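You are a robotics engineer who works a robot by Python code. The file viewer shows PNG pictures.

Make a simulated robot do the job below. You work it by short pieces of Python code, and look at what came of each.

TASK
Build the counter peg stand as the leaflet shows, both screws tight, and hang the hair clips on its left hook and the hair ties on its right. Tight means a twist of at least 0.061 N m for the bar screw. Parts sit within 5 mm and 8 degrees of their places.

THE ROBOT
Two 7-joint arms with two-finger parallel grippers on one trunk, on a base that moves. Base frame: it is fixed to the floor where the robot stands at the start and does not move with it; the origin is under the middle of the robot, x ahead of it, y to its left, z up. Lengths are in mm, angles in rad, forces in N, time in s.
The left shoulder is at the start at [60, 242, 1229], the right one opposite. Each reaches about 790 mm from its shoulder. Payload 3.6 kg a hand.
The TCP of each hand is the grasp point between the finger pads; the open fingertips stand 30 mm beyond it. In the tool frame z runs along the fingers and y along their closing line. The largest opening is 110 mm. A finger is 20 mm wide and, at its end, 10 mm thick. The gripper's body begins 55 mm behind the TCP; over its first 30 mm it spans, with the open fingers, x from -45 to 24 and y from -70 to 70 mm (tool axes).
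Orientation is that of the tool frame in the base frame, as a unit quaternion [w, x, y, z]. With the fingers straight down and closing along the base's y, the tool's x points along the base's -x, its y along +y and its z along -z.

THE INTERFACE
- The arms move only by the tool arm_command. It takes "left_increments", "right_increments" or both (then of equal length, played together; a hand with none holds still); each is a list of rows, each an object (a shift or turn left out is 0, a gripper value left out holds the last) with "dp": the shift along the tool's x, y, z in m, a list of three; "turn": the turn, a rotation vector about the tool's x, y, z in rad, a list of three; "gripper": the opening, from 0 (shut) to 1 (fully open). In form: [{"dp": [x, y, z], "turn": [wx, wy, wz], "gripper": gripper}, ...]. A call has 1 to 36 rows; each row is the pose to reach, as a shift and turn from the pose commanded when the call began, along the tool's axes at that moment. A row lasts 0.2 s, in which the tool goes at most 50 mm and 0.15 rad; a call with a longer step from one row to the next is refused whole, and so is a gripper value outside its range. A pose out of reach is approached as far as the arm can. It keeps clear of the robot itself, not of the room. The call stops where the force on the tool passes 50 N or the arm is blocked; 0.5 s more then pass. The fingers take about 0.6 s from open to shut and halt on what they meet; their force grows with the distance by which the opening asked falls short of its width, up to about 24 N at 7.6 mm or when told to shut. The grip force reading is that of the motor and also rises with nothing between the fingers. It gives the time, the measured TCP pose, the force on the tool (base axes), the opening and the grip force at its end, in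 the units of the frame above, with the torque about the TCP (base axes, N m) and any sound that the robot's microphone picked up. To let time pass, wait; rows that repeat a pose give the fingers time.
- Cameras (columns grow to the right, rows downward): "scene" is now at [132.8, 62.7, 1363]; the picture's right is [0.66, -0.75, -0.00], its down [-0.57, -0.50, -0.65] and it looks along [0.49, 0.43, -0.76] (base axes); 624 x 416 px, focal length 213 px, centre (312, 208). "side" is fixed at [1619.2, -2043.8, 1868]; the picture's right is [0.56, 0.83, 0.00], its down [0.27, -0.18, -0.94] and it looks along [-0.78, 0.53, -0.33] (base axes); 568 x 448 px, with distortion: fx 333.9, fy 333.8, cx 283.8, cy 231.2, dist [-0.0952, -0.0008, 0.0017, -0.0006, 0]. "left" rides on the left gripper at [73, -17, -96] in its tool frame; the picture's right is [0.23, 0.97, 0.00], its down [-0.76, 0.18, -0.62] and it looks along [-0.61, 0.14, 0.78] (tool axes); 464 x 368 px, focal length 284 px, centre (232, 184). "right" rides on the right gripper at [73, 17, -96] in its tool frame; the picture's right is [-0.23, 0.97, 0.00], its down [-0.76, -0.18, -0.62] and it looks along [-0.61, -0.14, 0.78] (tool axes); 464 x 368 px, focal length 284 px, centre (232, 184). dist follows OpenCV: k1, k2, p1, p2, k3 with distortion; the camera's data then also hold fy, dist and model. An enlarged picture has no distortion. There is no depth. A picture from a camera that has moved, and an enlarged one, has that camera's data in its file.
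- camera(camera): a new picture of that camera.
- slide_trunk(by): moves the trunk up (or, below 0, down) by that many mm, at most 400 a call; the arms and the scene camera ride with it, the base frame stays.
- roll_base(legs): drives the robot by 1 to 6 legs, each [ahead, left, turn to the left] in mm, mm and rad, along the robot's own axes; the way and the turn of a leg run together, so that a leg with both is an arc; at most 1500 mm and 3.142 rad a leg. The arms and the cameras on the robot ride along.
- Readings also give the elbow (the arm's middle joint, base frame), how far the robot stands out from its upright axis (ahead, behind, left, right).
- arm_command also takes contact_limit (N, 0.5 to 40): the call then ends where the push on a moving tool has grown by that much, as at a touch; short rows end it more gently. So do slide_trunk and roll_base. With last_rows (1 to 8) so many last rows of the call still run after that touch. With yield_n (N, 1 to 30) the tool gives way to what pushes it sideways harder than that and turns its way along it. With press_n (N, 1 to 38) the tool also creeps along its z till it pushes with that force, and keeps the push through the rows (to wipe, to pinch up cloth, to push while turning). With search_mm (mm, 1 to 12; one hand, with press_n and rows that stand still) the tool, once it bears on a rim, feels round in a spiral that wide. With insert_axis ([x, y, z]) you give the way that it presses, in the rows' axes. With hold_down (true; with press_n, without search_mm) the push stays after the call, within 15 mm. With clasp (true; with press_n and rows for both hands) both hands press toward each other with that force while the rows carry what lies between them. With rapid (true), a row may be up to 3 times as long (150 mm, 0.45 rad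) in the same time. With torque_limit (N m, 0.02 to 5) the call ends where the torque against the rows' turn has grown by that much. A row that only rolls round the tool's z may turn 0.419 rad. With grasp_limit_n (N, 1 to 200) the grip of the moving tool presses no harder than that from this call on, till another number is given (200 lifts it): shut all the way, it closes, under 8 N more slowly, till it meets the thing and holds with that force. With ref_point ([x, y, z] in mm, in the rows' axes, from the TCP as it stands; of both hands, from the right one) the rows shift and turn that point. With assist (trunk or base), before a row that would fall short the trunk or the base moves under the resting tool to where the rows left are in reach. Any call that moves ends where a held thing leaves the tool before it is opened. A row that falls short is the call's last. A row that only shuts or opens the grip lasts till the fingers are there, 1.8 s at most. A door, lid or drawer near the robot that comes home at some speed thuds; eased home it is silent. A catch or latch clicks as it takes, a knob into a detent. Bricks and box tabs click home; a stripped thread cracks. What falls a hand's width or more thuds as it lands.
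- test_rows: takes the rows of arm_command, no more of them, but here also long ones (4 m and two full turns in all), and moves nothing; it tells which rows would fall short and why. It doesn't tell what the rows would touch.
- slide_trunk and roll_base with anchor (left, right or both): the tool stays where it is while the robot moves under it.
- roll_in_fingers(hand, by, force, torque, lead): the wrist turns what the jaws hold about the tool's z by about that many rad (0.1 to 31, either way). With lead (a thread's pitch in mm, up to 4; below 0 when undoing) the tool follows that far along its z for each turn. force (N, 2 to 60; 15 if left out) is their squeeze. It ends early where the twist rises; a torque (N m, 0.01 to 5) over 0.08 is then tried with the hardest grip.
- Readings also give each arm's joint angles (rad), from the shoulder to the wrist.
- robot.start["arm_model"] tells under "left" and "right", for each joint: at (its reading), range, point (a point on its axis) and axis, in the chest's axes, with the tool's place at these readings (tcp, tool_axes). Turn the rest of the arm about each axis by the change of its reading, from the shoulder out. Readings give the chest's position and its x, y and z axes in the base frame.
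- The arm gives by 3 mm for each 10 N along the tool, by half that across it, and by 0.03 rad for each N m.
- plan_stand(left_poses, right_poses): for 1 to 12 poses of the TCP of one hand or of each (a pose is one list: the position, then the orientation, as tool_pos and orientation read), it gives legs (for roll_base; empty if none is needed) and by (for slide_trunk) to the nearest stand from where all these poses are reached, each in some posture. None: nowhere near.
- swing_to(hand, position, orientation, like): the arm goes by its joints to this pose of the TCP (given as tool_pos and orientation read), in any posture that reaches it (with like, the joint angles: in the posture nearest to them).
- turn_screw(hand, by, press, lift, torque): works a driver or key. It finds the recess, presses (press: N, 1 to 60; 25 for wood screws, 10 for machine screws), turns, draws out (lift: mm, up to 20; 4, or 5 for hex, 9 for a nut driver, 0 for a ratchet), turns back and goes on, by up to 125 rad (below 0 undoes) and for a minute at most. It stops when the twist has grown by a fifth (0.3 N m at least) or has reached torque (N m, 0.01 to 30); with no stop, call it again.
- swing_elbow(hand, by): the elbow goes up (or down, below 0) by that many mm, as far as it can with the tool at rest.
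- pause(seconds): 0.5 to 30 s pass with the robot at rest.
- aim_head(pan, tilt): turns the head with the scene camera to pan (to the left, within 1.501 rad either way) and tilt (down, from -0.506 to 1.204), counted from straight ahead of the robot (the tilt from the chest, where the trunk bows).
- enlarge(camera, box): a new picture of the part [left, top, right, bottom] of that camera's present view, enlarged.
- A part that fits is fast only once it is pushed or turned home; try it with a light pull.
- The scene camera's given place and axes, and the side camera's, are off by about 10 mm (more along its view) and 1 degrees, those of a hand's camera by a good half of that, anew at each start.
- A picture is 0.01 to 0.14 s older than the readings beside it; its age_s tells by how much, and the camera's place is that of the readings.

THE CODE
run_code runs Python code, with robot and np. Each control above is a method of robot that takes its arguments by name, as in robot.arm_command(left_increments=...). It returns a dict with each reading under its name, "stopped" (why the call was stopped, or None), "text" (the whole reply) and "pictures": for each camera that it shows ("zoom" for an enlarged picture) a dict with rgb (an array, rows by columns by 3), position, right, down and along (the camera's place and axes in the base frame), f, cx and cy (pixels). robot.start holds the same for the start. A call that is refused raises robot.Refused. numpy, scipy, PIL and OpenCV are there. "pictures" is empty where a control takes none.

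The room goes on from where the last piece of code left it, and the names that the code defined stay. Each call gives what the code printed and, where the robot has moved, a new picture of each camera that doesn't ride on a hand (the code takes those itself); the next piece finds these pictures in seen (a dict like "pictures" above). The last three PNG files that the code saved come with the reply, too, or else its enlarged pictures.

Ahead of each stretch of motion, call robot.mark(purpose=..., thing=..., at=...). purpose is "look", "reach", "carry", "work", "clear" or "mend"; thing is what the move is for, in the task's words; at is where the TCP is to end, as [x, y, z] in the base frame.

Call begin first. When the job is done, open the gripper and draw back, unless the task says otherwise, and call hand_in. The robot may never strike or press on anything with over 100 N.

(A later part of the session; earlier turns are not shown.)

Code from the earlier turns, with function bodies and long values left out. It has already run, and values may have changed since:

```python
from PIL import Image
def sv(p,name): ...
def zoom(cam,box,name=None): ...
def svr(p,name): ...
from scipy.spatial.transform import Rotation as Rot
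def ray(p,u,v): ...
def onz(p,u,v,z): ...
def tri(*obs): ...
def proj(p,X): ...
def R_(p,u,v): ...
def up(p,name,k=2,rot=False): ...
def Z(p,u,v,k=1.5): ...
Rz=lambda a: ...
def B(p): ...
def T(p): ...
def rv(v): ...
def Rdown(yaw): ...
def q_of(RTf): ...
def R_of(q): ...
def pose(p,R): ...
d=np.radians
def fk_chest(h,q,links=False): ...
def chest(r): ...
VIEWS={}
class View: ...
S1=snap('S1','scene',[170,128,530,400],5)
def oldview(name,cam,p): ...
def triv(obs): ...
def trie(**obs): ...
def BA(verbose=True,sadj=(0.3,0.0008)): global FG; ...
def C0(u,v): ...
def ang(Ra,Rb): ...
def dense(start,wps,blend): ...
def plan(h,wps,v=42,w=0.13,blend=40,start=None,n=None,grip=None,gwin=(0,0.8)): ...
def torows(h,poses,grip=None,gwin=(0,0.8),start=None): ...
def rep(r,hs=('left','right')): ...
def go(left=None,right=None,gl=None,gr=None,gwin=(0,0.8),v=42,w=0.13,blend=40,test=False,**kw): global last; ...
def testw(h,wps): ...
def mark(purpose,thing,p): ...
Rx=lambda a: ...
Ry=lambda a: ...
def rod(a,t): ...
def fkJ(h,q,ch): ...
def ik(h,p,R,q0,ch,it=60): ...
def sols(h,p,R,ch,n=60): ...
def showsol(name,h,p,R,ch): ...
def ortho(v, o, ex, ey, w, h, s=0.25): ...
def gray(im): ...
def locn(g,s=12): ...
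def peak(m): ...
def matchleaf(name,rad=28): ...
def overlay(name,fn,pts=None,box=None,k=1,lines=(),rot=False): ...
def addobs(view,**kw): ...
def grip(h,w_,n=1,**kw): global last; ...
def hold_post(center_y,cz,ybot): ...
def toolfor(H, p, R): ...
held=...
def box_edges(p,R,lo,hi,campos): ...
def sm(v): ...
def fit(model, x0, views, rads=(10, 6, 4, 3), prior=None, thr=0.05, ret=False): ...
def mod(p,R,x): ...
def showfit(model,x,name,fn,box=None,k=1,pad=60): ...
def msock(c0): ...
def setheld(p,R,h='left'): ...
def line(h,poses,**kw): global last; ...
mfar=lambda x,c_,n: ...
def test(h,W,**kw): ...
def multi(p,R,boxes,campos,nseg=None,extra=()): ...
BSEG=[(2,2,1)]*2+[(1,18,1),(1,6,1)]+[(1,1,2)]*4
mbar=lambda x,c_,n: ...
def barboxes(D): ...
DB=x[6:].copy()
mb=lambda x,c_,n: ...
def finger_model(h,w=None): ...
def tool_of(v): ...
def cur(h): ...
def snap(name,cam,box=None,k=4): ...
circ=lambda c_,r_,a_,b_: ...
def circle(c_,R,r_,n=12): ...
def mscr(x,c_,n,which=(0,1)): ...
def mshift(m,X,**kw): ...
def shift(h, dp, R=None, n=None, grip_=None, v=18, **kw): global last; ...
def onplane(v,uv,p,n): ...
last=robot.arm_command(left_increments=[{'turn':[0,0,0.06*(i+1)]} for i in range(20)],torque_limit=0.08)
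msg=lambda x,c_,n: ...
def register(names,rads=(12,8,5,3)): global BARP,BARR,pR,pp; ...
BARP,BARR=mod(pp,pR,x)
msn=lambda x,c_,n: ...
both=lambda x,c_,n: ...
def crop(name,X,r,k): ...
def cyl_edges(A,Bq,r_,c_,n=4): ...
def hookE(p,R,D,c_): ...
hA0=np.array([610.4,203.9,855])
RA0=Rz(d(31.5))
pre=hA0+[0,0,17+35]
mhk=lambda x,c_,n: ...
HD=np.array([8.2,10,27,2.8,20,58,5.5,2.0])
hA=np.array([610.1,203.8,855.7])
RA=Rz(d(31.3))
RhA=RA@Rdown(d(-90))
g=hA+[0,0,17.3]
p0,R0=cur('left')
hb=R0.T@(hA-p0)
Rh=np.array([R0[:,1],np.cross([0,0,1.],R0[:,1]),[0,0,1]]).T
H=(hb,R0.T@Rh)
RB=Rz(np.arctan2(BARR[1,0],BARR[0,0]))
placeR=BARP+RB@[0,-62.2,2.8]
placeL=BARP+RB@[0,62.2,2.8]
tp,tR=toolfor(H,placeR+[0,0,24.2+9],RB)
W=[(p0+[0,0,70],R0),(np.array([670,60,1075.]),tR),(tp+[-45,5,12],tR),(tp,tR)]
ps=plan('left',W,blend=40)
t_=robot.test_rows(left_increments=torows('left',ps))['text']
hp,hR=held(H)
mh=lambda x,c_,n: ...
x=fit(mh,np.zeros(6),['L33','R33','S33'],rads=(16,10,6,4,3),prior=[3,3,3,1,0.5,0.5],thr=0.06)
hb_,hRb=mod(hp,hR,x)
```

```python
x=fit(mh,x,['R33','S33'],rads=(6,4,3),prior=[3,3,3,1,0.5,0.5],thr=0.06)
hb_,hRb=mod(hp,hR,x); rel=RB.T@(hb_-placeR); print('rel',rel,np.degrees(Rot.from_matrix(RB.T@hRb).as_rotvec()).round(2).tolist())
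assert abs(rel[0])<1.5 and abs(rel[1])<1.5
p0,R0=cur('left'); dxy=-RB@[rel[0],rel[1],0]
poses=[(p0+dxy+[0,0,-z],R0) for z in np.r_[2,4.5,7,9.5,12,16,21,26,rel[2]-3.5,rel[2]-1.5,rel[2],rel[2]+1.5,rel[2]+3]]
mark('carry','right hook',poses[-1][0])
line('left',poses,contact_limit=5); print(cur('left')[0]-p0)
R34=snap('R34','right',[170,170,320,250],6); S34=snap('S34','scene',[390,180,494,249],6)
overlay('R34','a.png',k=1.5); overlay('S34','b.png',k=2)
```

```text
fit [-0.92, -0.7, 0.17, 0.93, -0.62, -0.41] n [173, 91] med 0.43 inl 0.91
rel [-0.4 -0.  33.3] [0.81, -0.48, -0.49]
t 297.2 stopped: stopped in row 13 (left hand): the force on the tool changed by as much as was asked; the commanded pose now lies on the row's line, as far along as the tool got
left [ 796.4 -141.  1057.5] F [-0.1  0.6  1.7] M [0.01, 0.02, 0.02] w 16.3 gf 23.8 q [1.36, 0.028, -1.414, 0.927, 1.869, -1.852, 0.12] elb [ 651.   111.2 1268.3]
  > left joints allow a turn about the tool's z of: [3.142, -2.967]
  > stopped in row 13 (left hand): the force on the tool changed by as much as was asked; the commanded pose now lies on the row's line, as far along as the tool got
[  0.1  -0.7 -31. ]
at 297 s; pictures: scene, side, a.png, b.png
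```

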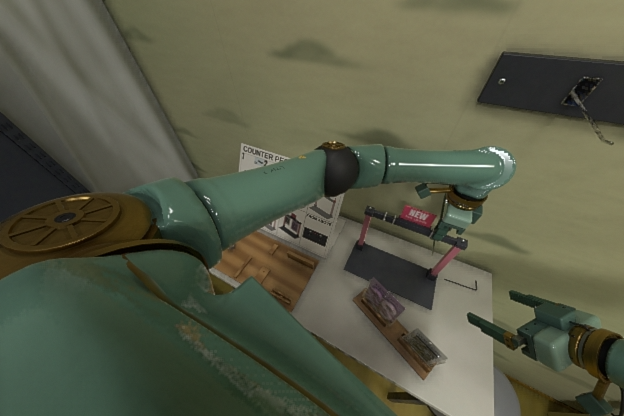

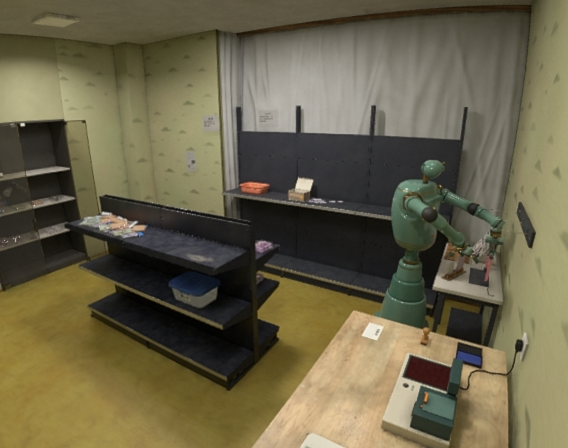

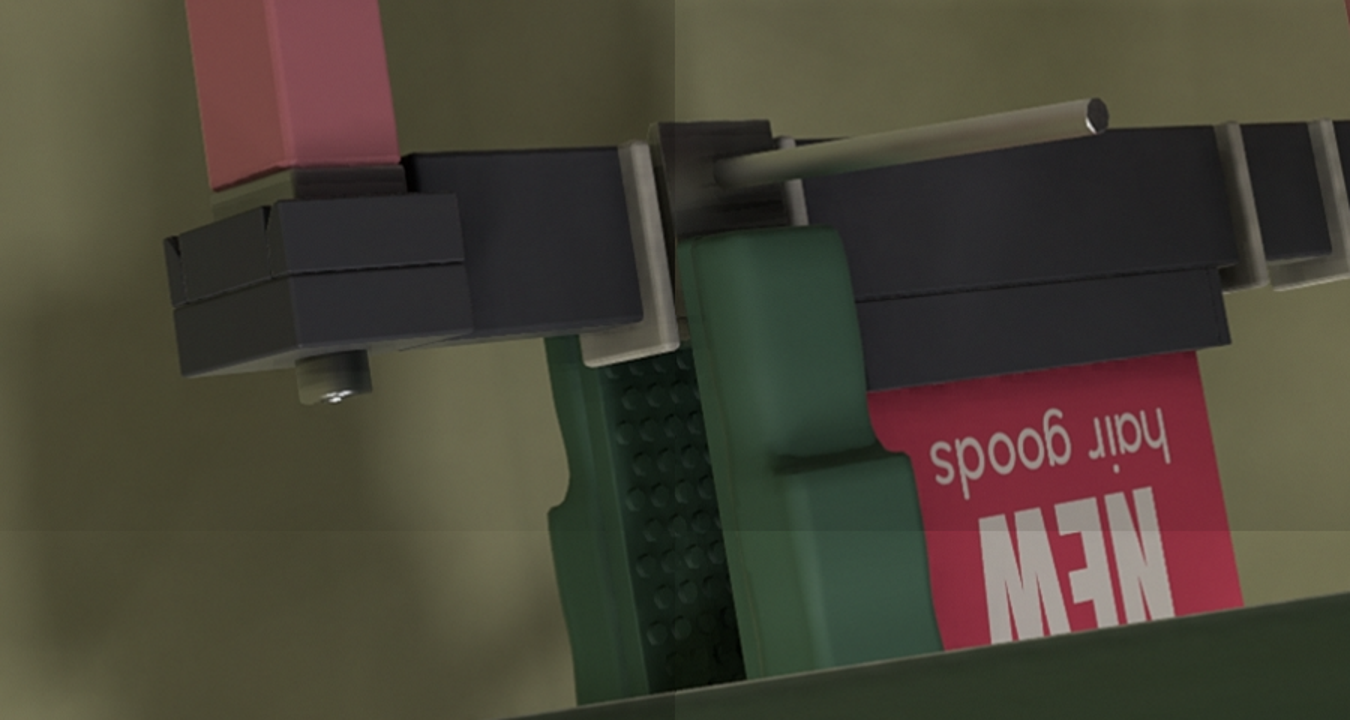

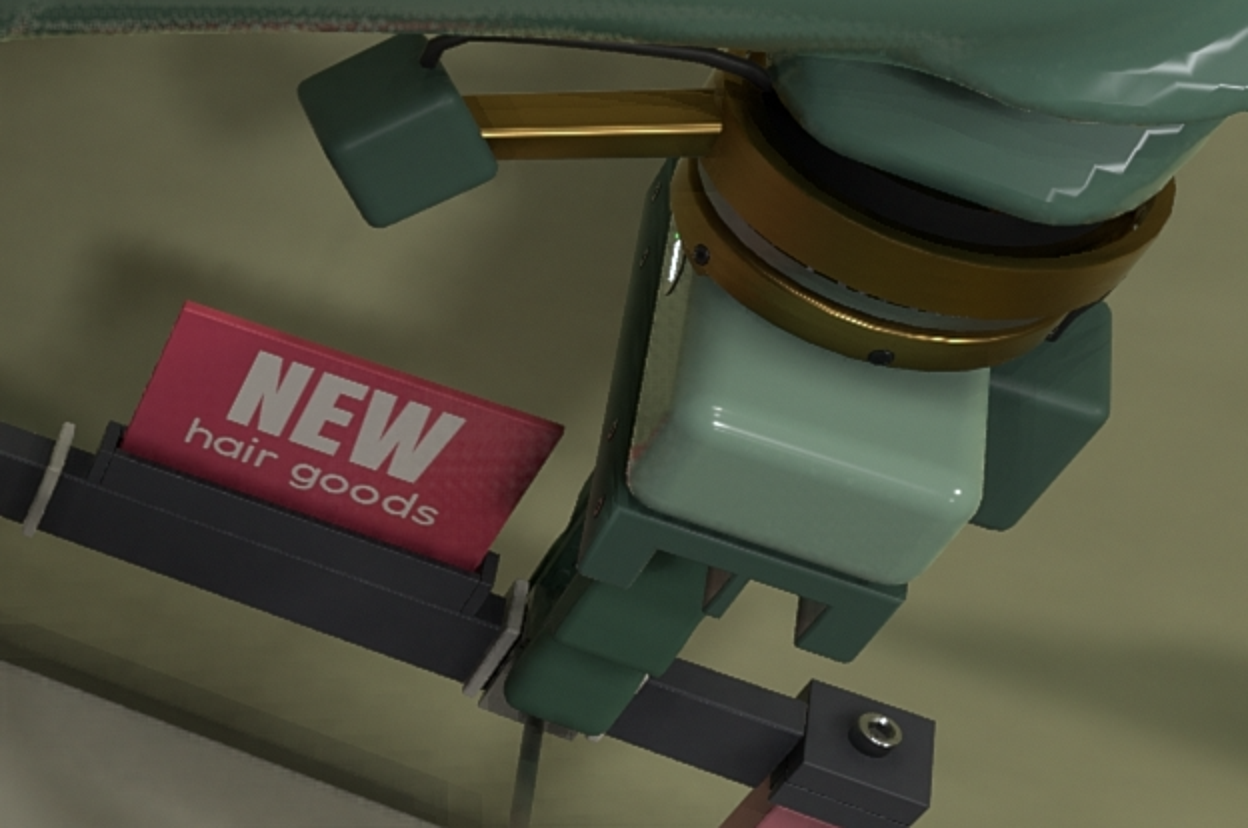

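```python
def uncrop(name,X,r,k,u,v):
    c_=VIEWS[name].proj(X).astype(int); return (c_[0]-r+(u+.5)*2*r/k-.5,c_[1]-r+(v+.5)*2*r/k-.5)
Cc=[S1.plane(*uncrop('S1',[590,467,850],60,600,*uv),845.4) for uv in((238,342),(445,337),(491,209),(283,212))]; print(Cc)
zh=(Cc[1]+Cc[2]-Cc[0]-Cc[3]); zh/=np.linalg.norm(zh); xh=np.array([0,0,-1.]); RB0=np.array([xh,np.cross(zh,xh),zh]).T
hB0=(Cc[1]+Cc[2])/2+xh*8.2; print(hB0,np.degrees(np.arctan2(zh[1],zh[0])))
mhB=lambda x,c_,n:hookE(*mod(hB0,RB0,x),HD,c_)
x=fit(mhB,np.zeros(6),['S1','z4','S31','L7','c0'],rads=(6,4,3),prior=[2,2,0.5,0.1,0.1,3],thr=0.06)
hB,RhB=mod(hB0,RB0,x); print(hB,RhB.round(3).tolist()); rodtip=hB+RhB@[-66.2,0,-14.5]; rodroot=hB+RhB@[-8.2,0,-20]; print(rodroot,rodtip,trie(S1=(166,466),z4=(212,108.5),S2=(116,498)))
showfit(mhB,x,'S1','a.png'); showfit(mhB,x,'z4','b.png')
```

```text
[array([583.7, 474.4, 845.4]), array([595.6, 451.1, 845.4]), array([613.2, 459.9, 845.4]), array([601.2, 484. , 845.4])]
[604.4 455.5 837.2] -63.30953281131156
fit [0.83, 0.3, -0.66, 0.8, -1.16, 0.6] n [102, 125, 89, 31, 84] med 0.61 inl 0.89
[605.2 455.8 836.5] [[0.02, 0.888, 0.459], [0.014, 0.458, -0.889], [-1.0, 0.024, -0.003]]
[595.9 473.5 844.8] [597.2 467.8 902.8] (array([597. , 466.8, 904.2]), [0.3, 0.5, 0.3])
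at 297 s; pictures: a.png, b.png
```

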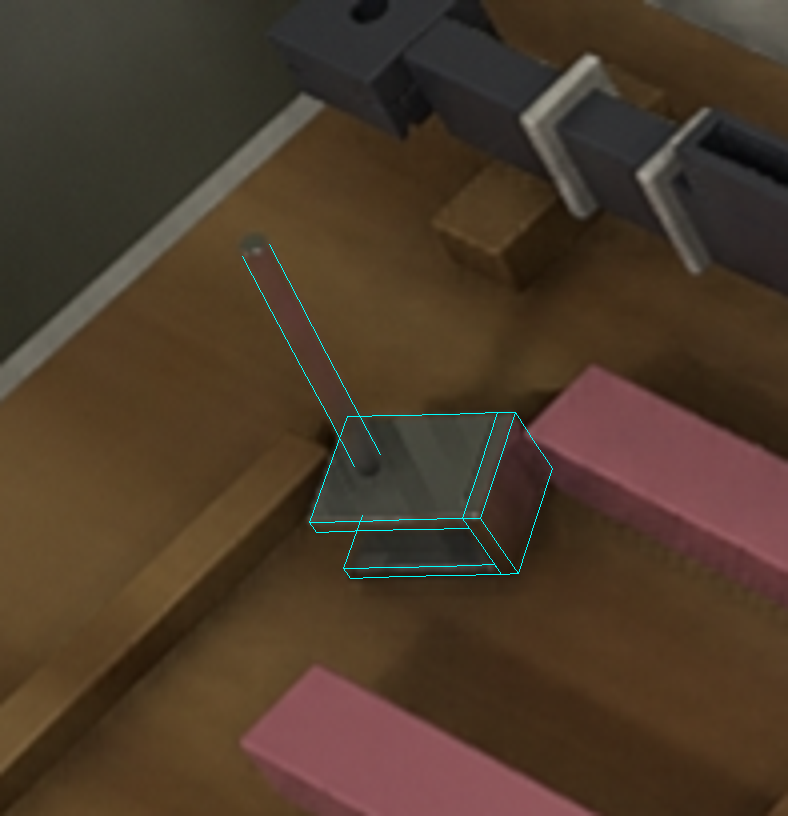

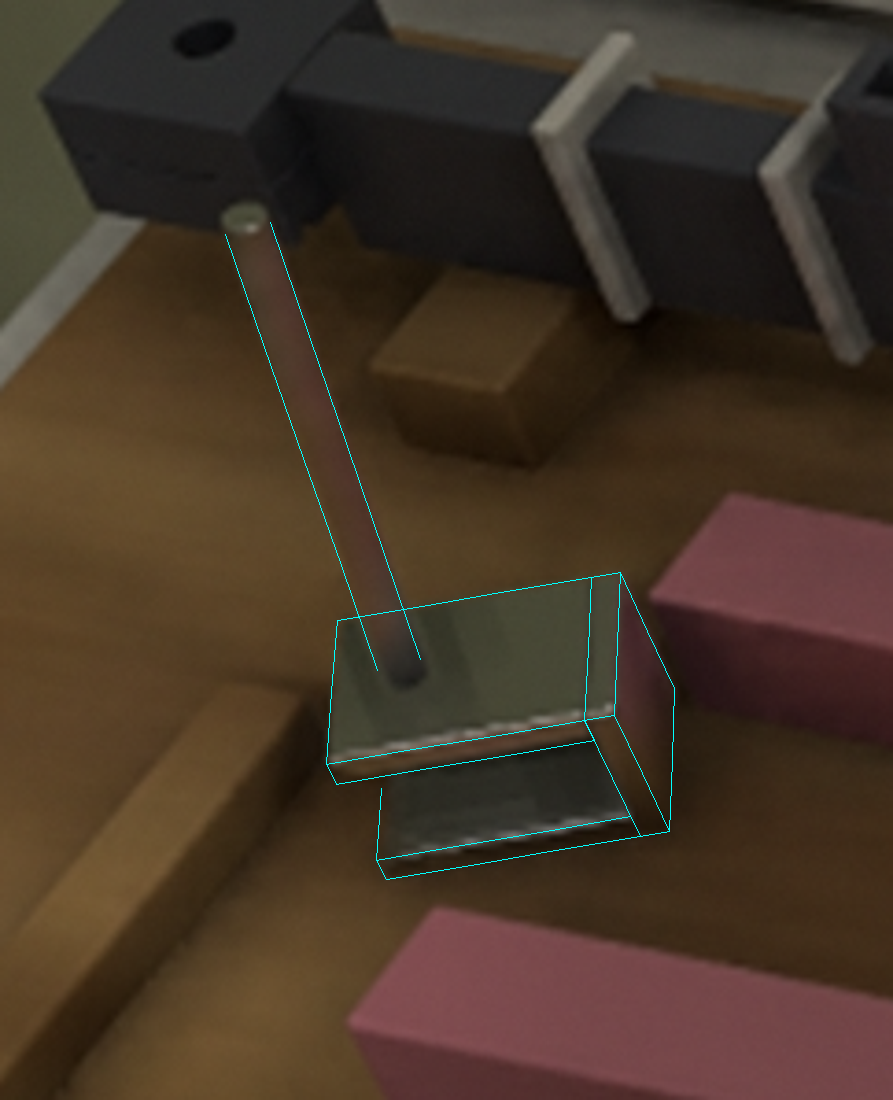

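```python
zh=RhB[:,2].copy(); zh[2]=0; zh/=np.linalg.norm(zh); RhB=np.array([xh,np.cross(zh,xh),zh]).T; hB=np.array([605.1,455.6,837.2])
be=d(35)
Rt_h=np.array([[-np.sin(be),0,-np.cos(be)],[0,1,0],[np.cos(be),0,-np.sin(be)]]).T     # tool axes in the hook's frame
cross=np.array([-8.2-30,0,-20+5.5*30/58]); tp_h=cross-12*Rt_h[:,2]
HBg=(Rt_h.T@(-tp_h),Rt_h.T)
gB,RgB=toolfor(HBg,hB,RhB); fB,RfB=toolfor(HBg,placeL,RB); print(gB,RgB.round(2).tolist(),fB,np.linalg.det(Rt_h))
p0,R0=cur('left'); pre=gB-55*RgB[:,2]
Rm=R0@rv(Rot.from_matrix(R0.T@RgB).as_rotvec()*0.4)
W=[(p0+[0,0,28],R0),(p0+[-50,5,38],R0),(np.array([660,180,1070.]),Rm),(gB-110*RgB[:,2],RgB),(pre,RgB)]
ps=test('left',W,blend=35)
testw('left',W+[(gB,RgB),(gB+[0,0,70],RgB),(np.array([660,200,1060.]),RgB@rv(Rot.from_matrix(RgB.T@RfB).as_rotvec()*0.55)),(fB+[0,0,35],RfB),(fB,RfB)])
print([p.round(0).tolist() for p,R in ps])
```

```text
[600.4 464.7 885.2] [[-0.38, 0.89, -0.26], [0.73, 0.46, 0.51], [0.57, 0.0, -0.82]] [ 751.4  -13.7 1029. ] 1.0
19 every row is in reach
every row is in reach
[[796.0, -141.0, 1068.0], [778.0, -139.0, 1089.0], [744.0, -120.0, 1094.0], [731.0, -81.0, 1091.0], [721.0, -42.0, 1088.0], [710.0, -3.0, 1085.0], [699.0, 37.0, 1082.0], [688.0, 76.0, 1078.0], [678.0, 116.0, 1075.0], [667.0, 155.0, 1072.0], [658.0, 194.0, 1063.0], [653.0, 232.0, 1049.0], [648.0, 269.0, 1033.0], [643.0, 307.0, 1017.0], [638.0, 345.0, 1002.0], [633.0, 382.0, 986.0], [625.0, 415.0, 963.0], [618.0, 431.0, 939.0], [615.0, 437.0, 930.0]]
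at 297 s; pictures: scene, side
```

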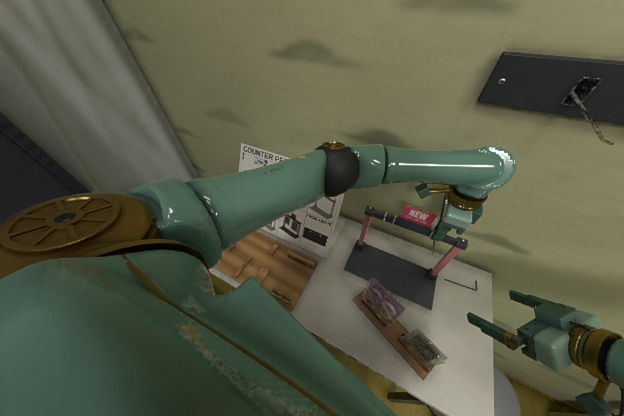

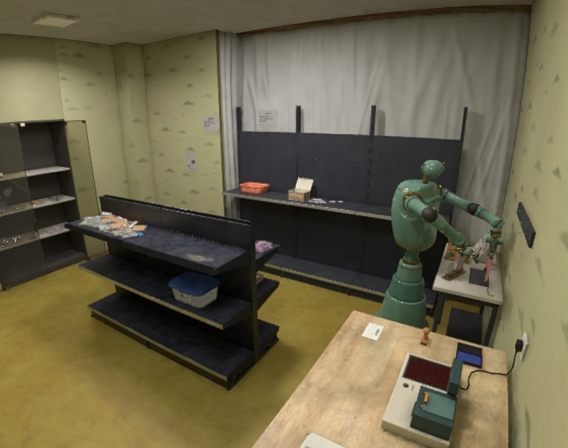

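```python
mark('clear','right hook',p0+[0,0,38])
grip('left',26)
p0,R0=cur('left')
W=[(p0+[0,0,40],R0),(p0+[-55,5,42],R0),(np.array([660,180,1070.]),Rm),(gB-110*RgB[:,2],RgB),(pre,RgB)]
mark('reach','left hook',pre)
go(left=W,blend=35)
L35=snap('L35','left',[120,20,348,250],4); R35=snap('R35','right',[150,140,378,250],4); S35=snap('S35','scene',[340,180,494,270],6)
mhB=lambda x,c_,n:hookE(*mod(hB,RhB,x),HD,c_)
x=fit(mhB,np.zeros(6),['L35','S1','z4','S31'],rads=(14,10,6,4,3),prior=[2,2,0.5,0.05,0.05,3],thr=0.06)
showfit(mhB,x,'L35','a.png',box=[0,0,912,920],k=1); overlay('S35','b.png',k=1.5)
```

```text
t 297.7 stopped: None
left [ 796.3 -140.5 1057. ] F [-0.1  0.  -0.3] M [-0.0, -0.01, -0.02] w 26.0 gf 0.1 q [1.36, 0.03, -1.414, 0.93, 1.869, -1.852, 0.122] elb [ 651.   111.2 1268.3]
  > left joints allow a turn about the tool's z of: [3.142, -2.967]
t 301.9 stopped: None
left [614.2 437.2 931.5] F [ 0.  -0.4  0.3] M [0.04, -0.0, -0.02] w 26.0 gf 0.0 q [1.063, 1.368, -1.824, 1.808, 1.597, -1.735, 0.351] elb [ 506.8  480.3 1286.1]
  > left joints allow a turn about the tool's z of: [3.316, -2.618]
  err [0.  1.  0.9] [0.08, 0.2, 0.28]
fit [0.31, 0.08, -0.57, 0.57, -0.98, 0.9] n [147, 104, 123, 89] med 0.75 inl 0.82
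at 302 s; pictures: scene, side, a.png, b.png
```

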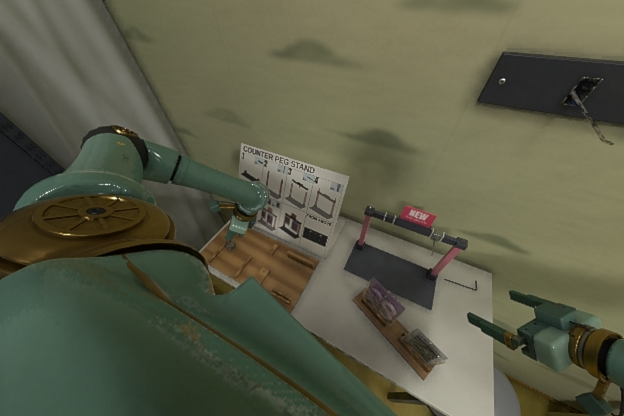

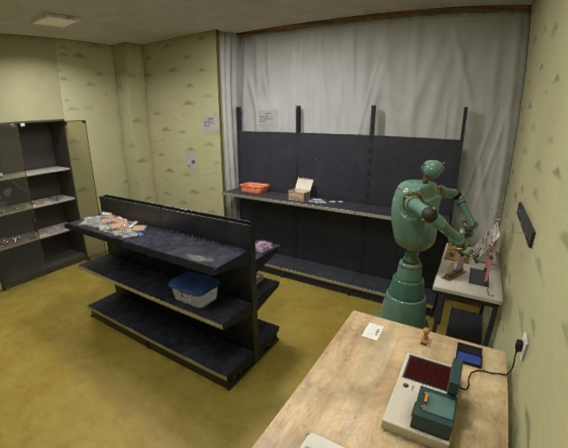

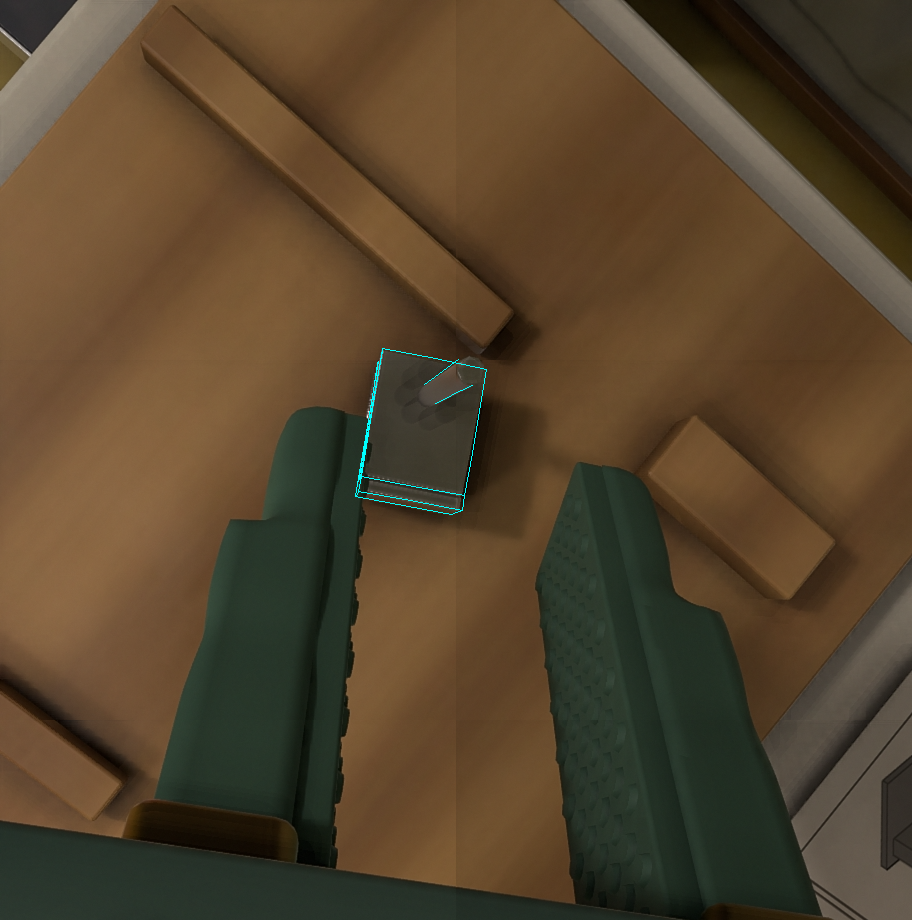

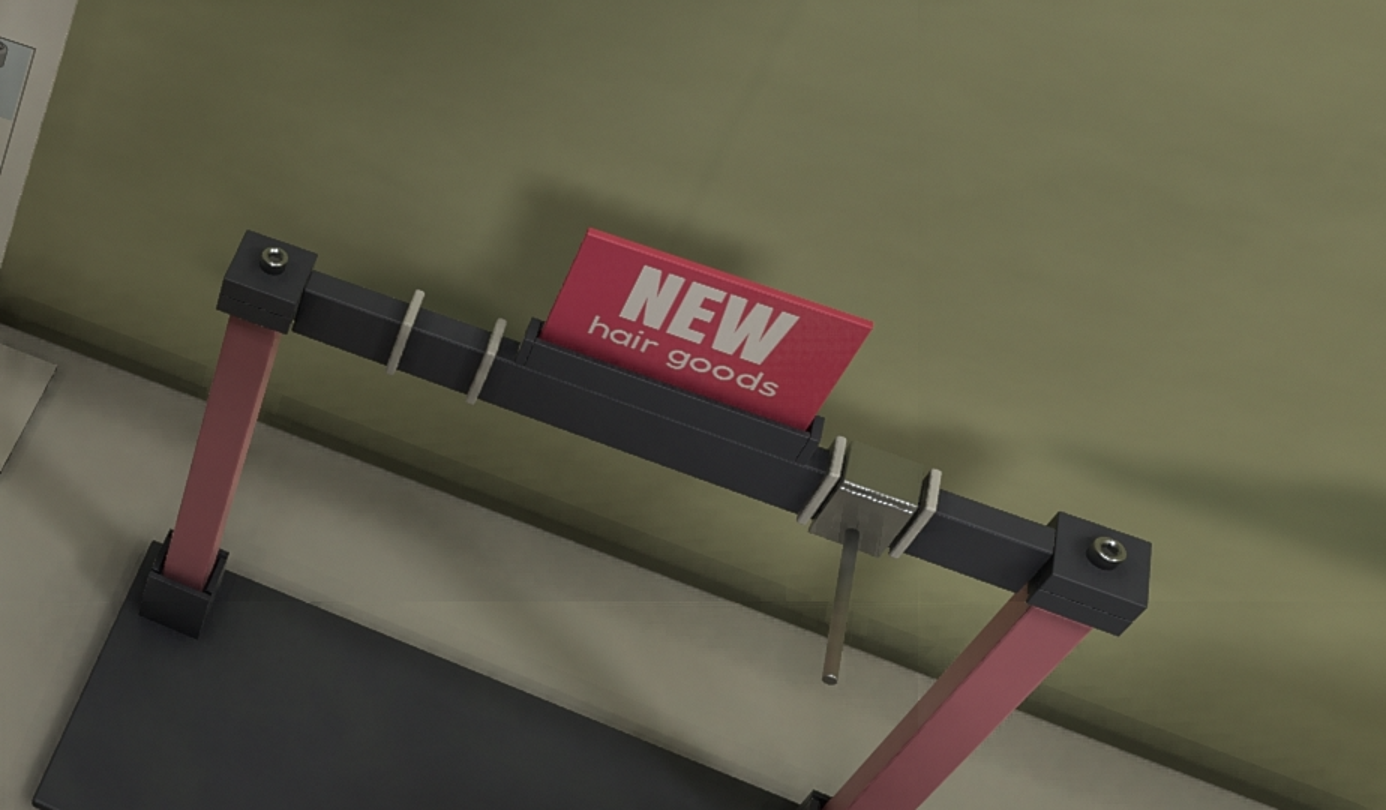

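```python
mhB2=lambda x,c_,n:hookE(hB+[x[0],x[1],0],Rz(d(x[2]))@RhB,HD,c_)
x=fit(mhB2,np.zeros(3),['L35'],rads=(8,6,4,3),prior=[2,2,3],thr=0.06)
hB2=hB+[x[0],x[1],0]; RhB2=Rz(d(x[2]))@RhB
gB,RgB=toolfor(HBg,hB2,RhB2)
mark('reach','left hook',gB)
go(left=[(gB,RgB)],v=18,gl=14)
assert last['stopped'] is None and np.linalg.norm(last['left_wrist_force'])<3
L36=snap('L36','left',[180,70,296,200],4)
grip('left',0)
L37=snap('L37','left',[180,70,296,200],4)
Image.fromarray(np.hstack([L36.img,L37.img])).resize((1392,780),Image.BICUBIC).save('a.png')
p0,R0=cur('left'); H=setheld(hB2,RhB2); H[0][1]=0; print(H[0],HBg[0])
tp,tR=toolfor(H,placeL+[0,0,24.2+9],RB)
W=[(p0+[0,0,70],R0),(np.array([650,200,1050.]),R0@rv(Rot.from_matrix(R0.T@tR).as_rotvec()*0.55)),(tp+[-40,12,14],tR),(tp,tR)]
ps=test('left',W,blend=50)
print([(p+R@(H[0]+H[1]@[8,0,-27])).round(0).tolist() for p,R in ps])
```

```text
fit [-0.45, -0.31, -0.06] n [135] med 0.41 inl 0.76
t 303.7 stopped: None
left [597.9 464.4 886.6] F [ 0.7  0.7 -0.2] M [-0.02, 0.0, 0.0] w 14.1 gf 0.1 q [0.951, 1.332, -1.852, 1.684, 1.463, -1.524, 0.258] elb [ 508.4  475.2 1269.2]
  > left joints allow a turn about the tool's z of: [3.142, -2.618]
  err [-1.2 -0.2  0.7] [-0.07, -0.25, -0.17]
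t 304.3 stopped: None
left [598.2 464.6 886.5] F [-0.1  1.1  0.8] M [0.01, 0.02, 0.01] w 3.2 gf 23.5 q [0.951, 1.332, -1.852, 1.682, 1.464, -1.524, 0.258] elb [ 508.4  475.2 1269.2]
  > left joints allow a turn about the tool's z of: [3.142, -2.618]
[-36.5   0.   33.8] [-36.    0.   33.5]
19 every row is in reach
[[592.0, 479.0, 839.0], [592.0, 479.0, 869.0], [598.0, 457.0, 901.0], [609.0, 421.0, 916.0], [621.0, 385.0, 928.0], [632.0, 350.0, 940.0], [644.0, 314.0, 952.0], [655.0, 280.0, 966.0], [667.0, 245.0, 980.0], [678.0, 212.0, 993.0], [691.0, 180.0, 1004.0], [704.0, 149.0, 1014.0], [717.0, 118.0, 1022.0], [730.0, 89.0, 1030.0], [742.0, 59.0, 1039.0], [754.0, 30.0, 1048.0], [773.0, 0.0, 1055.0], [798.0, -13.0, 1049.0], [807.0, -15.0, 1046.0]]
at 304 s; pictures: scene, side, a.png
```

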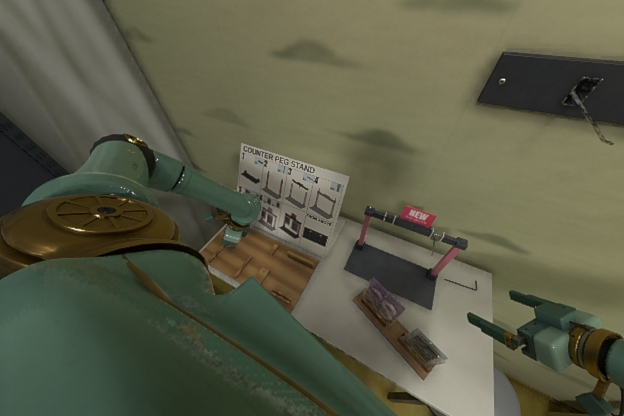

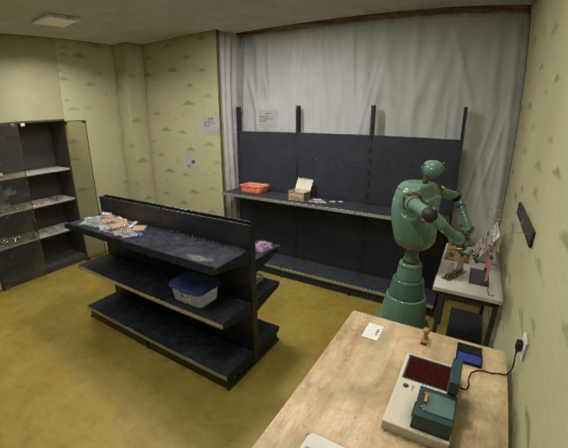

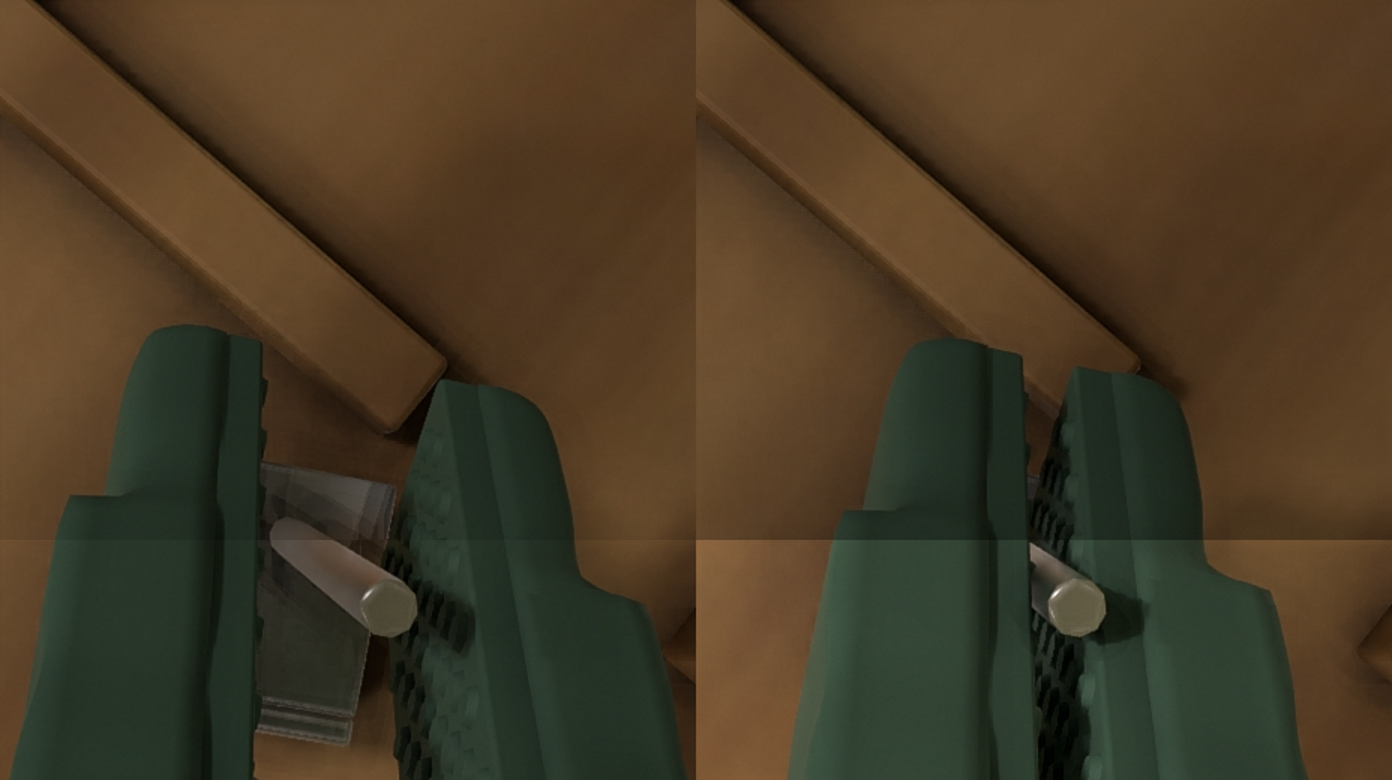

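```python
mark('carry','left hook',tp)
go(left=W,blend=50)
L38=snap('L38','left',[120,60,348,250],4); R38=snap('R38','right',[250,170,400,250],6); S38=snap('S38','scene',[350,180,454,249],6)
register(['R38','S38'])
hp,hR=held(H)
x=fit(mh,np.zeros(6),['R38','S38'],rads=(16,10,6,4,3),prior=[3,3,3,2,2,1],thr=0.06)
hb_,hRb=mod(hp,hR,x); print('rel',RB.T@(hb_-placeL),np.degrees(Rot.from_matrix(RB.T@hRb).as_rotvec()).round(2).tolist())
both=lambda x,c_,n:mh(x,c_,n)+multi(BARP,BARR,barboxes(DB),c_,BSEG)
showfit(both,x,'L38','a.png',box=[0,0,912,760],k=1.3); showfit(mh,x,'R38','b.png',pad=100); showfit(mh,x,'S38','c.png')
```

```text
t 308.5 stopped: None
left [ 751.8  -15.2 1062. ] F [-0.2  0.3  0.1] M [-0.02, 0.02, -0.03] w 3.2 gf 23.9 q [1.141, 0.531, -1.648, 2.051, 0.834, -2.096, 2.47] elb [ 635.7  272.7 1211.9]
  > left joints allow a turn about the tool's z of: [6.109, -1.92]
  err [ 1.5 -0.6  0.2] [0.24, 0.07, 0.01]
fit [-0.06, 0.25, -0.14] n [383] med 0.55 inl 0.83
fit [0.02, -0.33, -0.28] n [287] med 0.77 inl 0.79
fit [0.53, -1.77, -0.02, 1.13, -0.15, -1.18] n [131, 57] med 0.51 inl 0.87
rel [ 2.1 -2.3 33.3] [1.37, -0.04, -1.16]
at 309 s; pictures: scene, side, a.png, b.png, c.png
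```

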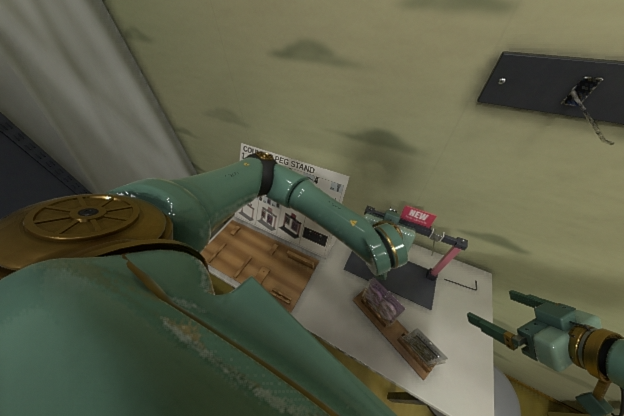

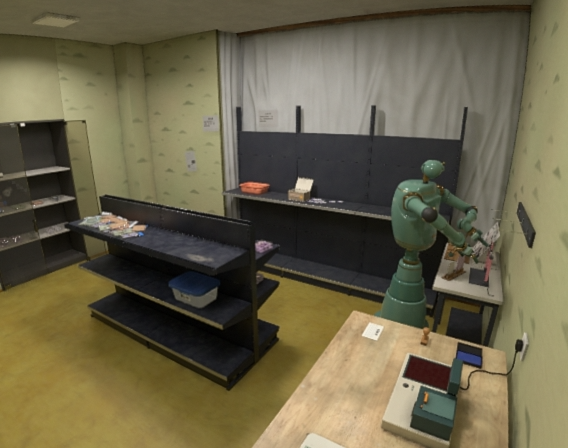

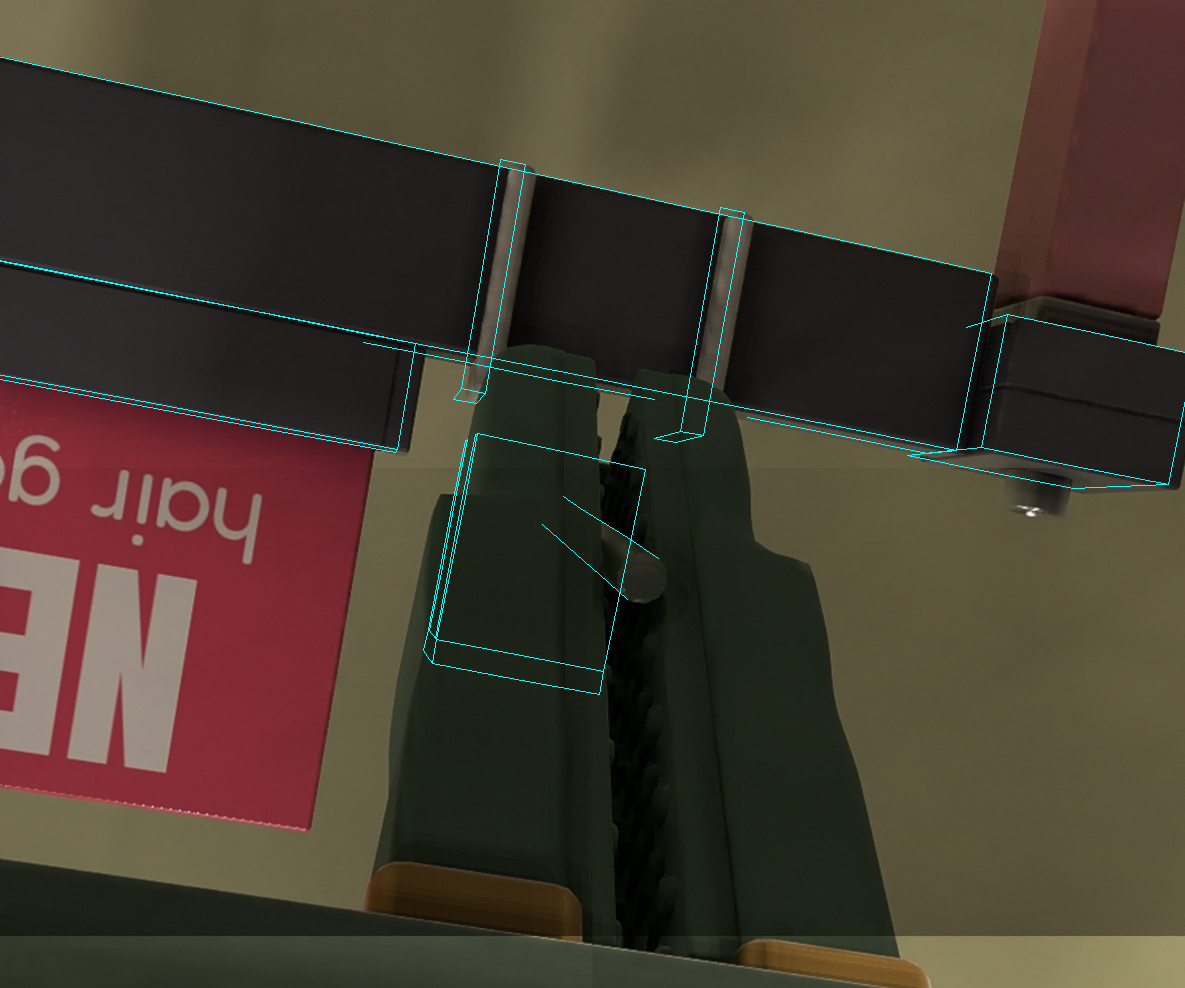

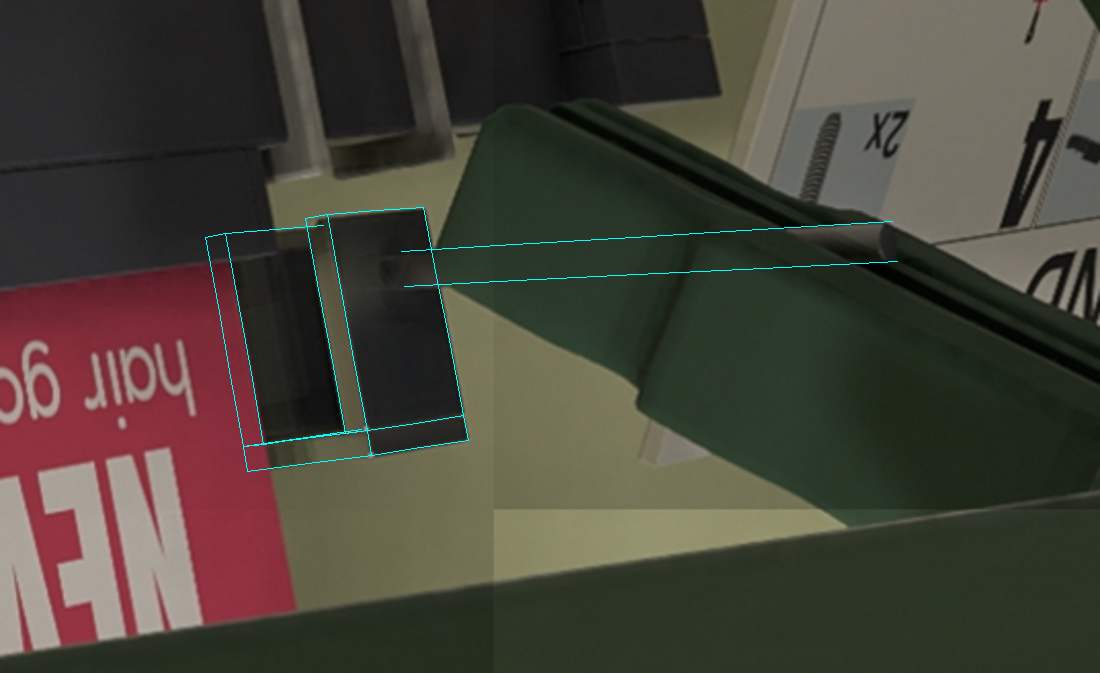

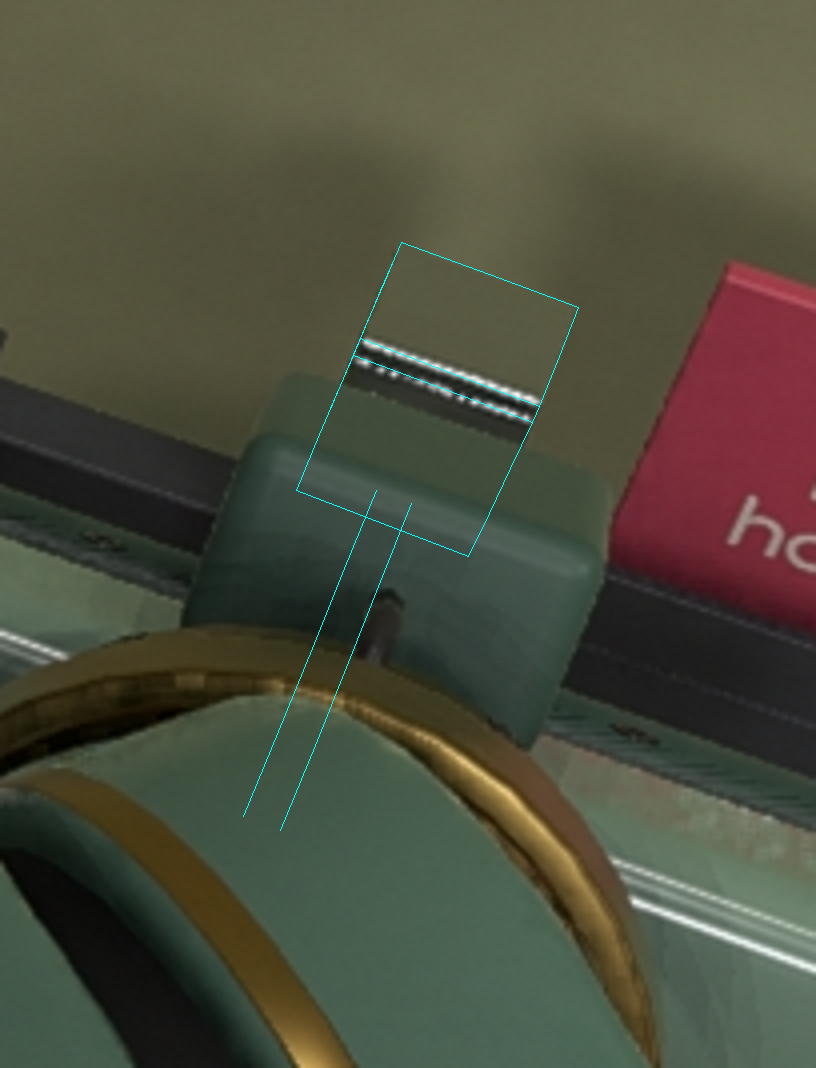

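```python
p0,R0=cur('left')
hRb2=rv(np.radians([0.8,0,0]))@hR; H=setheld(hb_+[0,0.25,0],hRb2)
tp,tR=toolfor(H,placeL+[0,0,30],RB)
mark('carry','left hook',tp)
shift('left',tp-p0,tR,v=3)
L39=snap('L39','left',[120,60,348,250],4); R39=snap('R39','right',[250,170,400,250],6); S39=snap('S39','scene',[350,180,454,249],6)
register(['R39','S39','L39'])
hp,hR=held(H)
x=fit(mh,np.zeros(6),['R39','S39'],rads=(10,6,4,3),prior=[3,3,3,0.7,1,0.3],thr=0.06)
hb_,hRb=mod(hp,hR,x); rel=RB.T@(hb_+hRb@[0,0,-27]-placeL)+[0,0,27]; print('rel at legs',rel,np.degrees(Rot.from_matrix(RB.T@hRb).as_rotvec()).round(2).tolist())
tl,Rl=tool_of(L39); print('by left camera',RB.T@(tl+Rl@(H[0]+H[1]@[0,0,-27])-placeL))
showfit(mh,x,'R39','a.png',pad=100)
```

```text
t 309.5 stopped: None
left [ 748.8  -12.8 1057.5] F [-0.6  0.6 -0.2] M [0.0, 0.01, 0.0] w 3.2 gf 23.9 q [1.129, 0.539, -1.656, 2.058, 0.806, -2.082, 2.478] elb [ 637.7  275.4 1208.1]
  > left joints allow a turn about the tool's z of: [6.109, -1.92]
fit [0.01, 0.2, -0.17] n [379] med 0.52 inl 0.86
fit [0.21, -0.43, -0.94] n [286] med 0.75 inl 0.82
fit [-1.16, -0.19, -0.26] n [481] med 0.51 inl 0.85
fit [0.39, 0.93, 0.8, -0.18, -0.12, -0.33] n [143, 60] med 0.52 inl 0.86
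rel at legs [-0.5 -0.2 30. ] [0.04, -0.38, -0.47]
by left camera [ 0.3 -0.8  2.4]
at 310 s; pictures: scene, side, a.png
```

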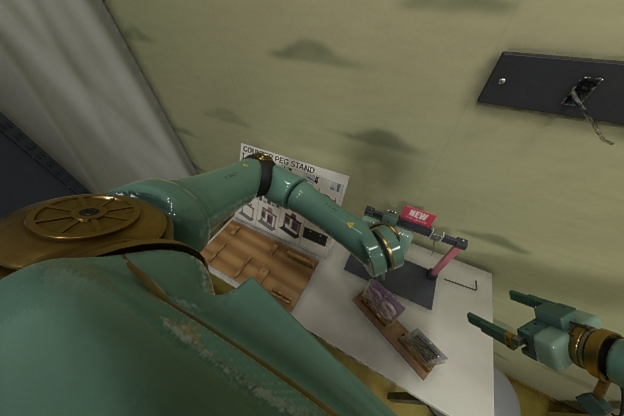

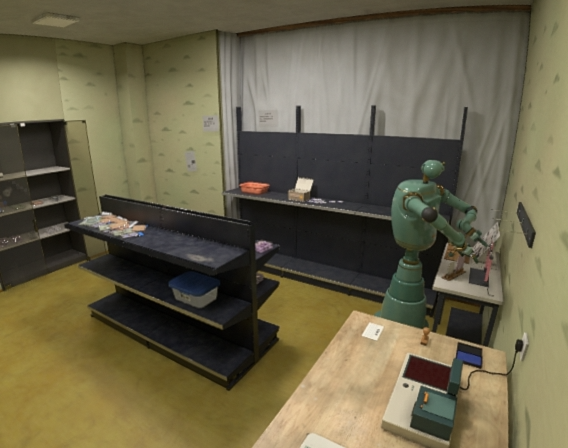

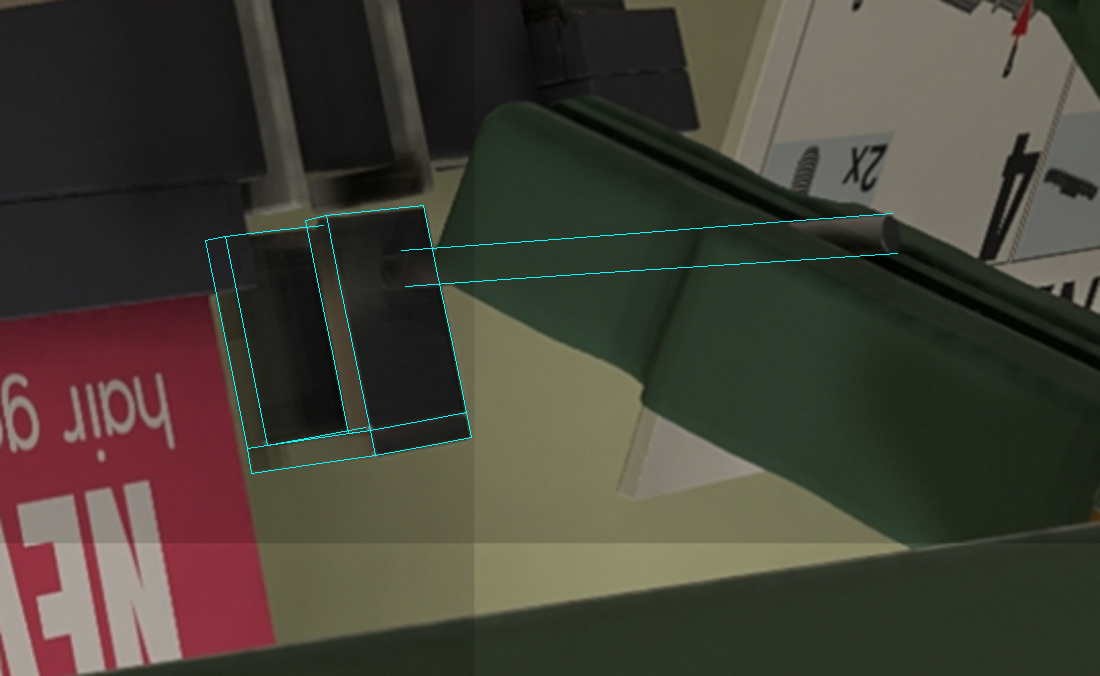

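```python
p0,R0=cur('left'); dxy=RB@[0.4,0.25,0]
poses=[(p0+dxy+[0,0,-z],R0) for z in (1,2.5,4.5,6.5,9,13,18,23,26,28,29.5,30.5,31.5)]
mark('carry','left hook',poses[-1][0])
line('left',poses,contact_limit=2.5); print(cur('left')[0]-p0)
R40=snap('R40','right',[250,150,400,230],6); L40=snap('L40','left',[120,60,348,250],4)
overlay('R40','a.png',k=1.5); overlay('L40','b.png',k=1.2)
```

```text
t 312.9 stopped: stopped in row 13 (left hand): the force on the tool changed by as much as was asked; the commanded pose now lies on the row's line, as far along as the tool got
left [ 750.2  -13.1 1029.5] F [-0.5  0.   1.5] M [-0.01, -0.08, 0.01] w 3.2 gf 23.7 q [1.105, 0.527, -1.712, 1.991, 0.716, -1.998, 2.489] elb [ 631.3  273.8 1199.1]
  > left joints allow a turn about the tool's z of: [6.109, -1.92]
  > stopped in row 13 (left hand): the force on the tool changed by as much as was asked; the commanded pose now lies on the row's line, as far along as the tool got
[  0.8   0.1 -28.4]
at 313 s; pictures: scene, side, a.png, b.png
```

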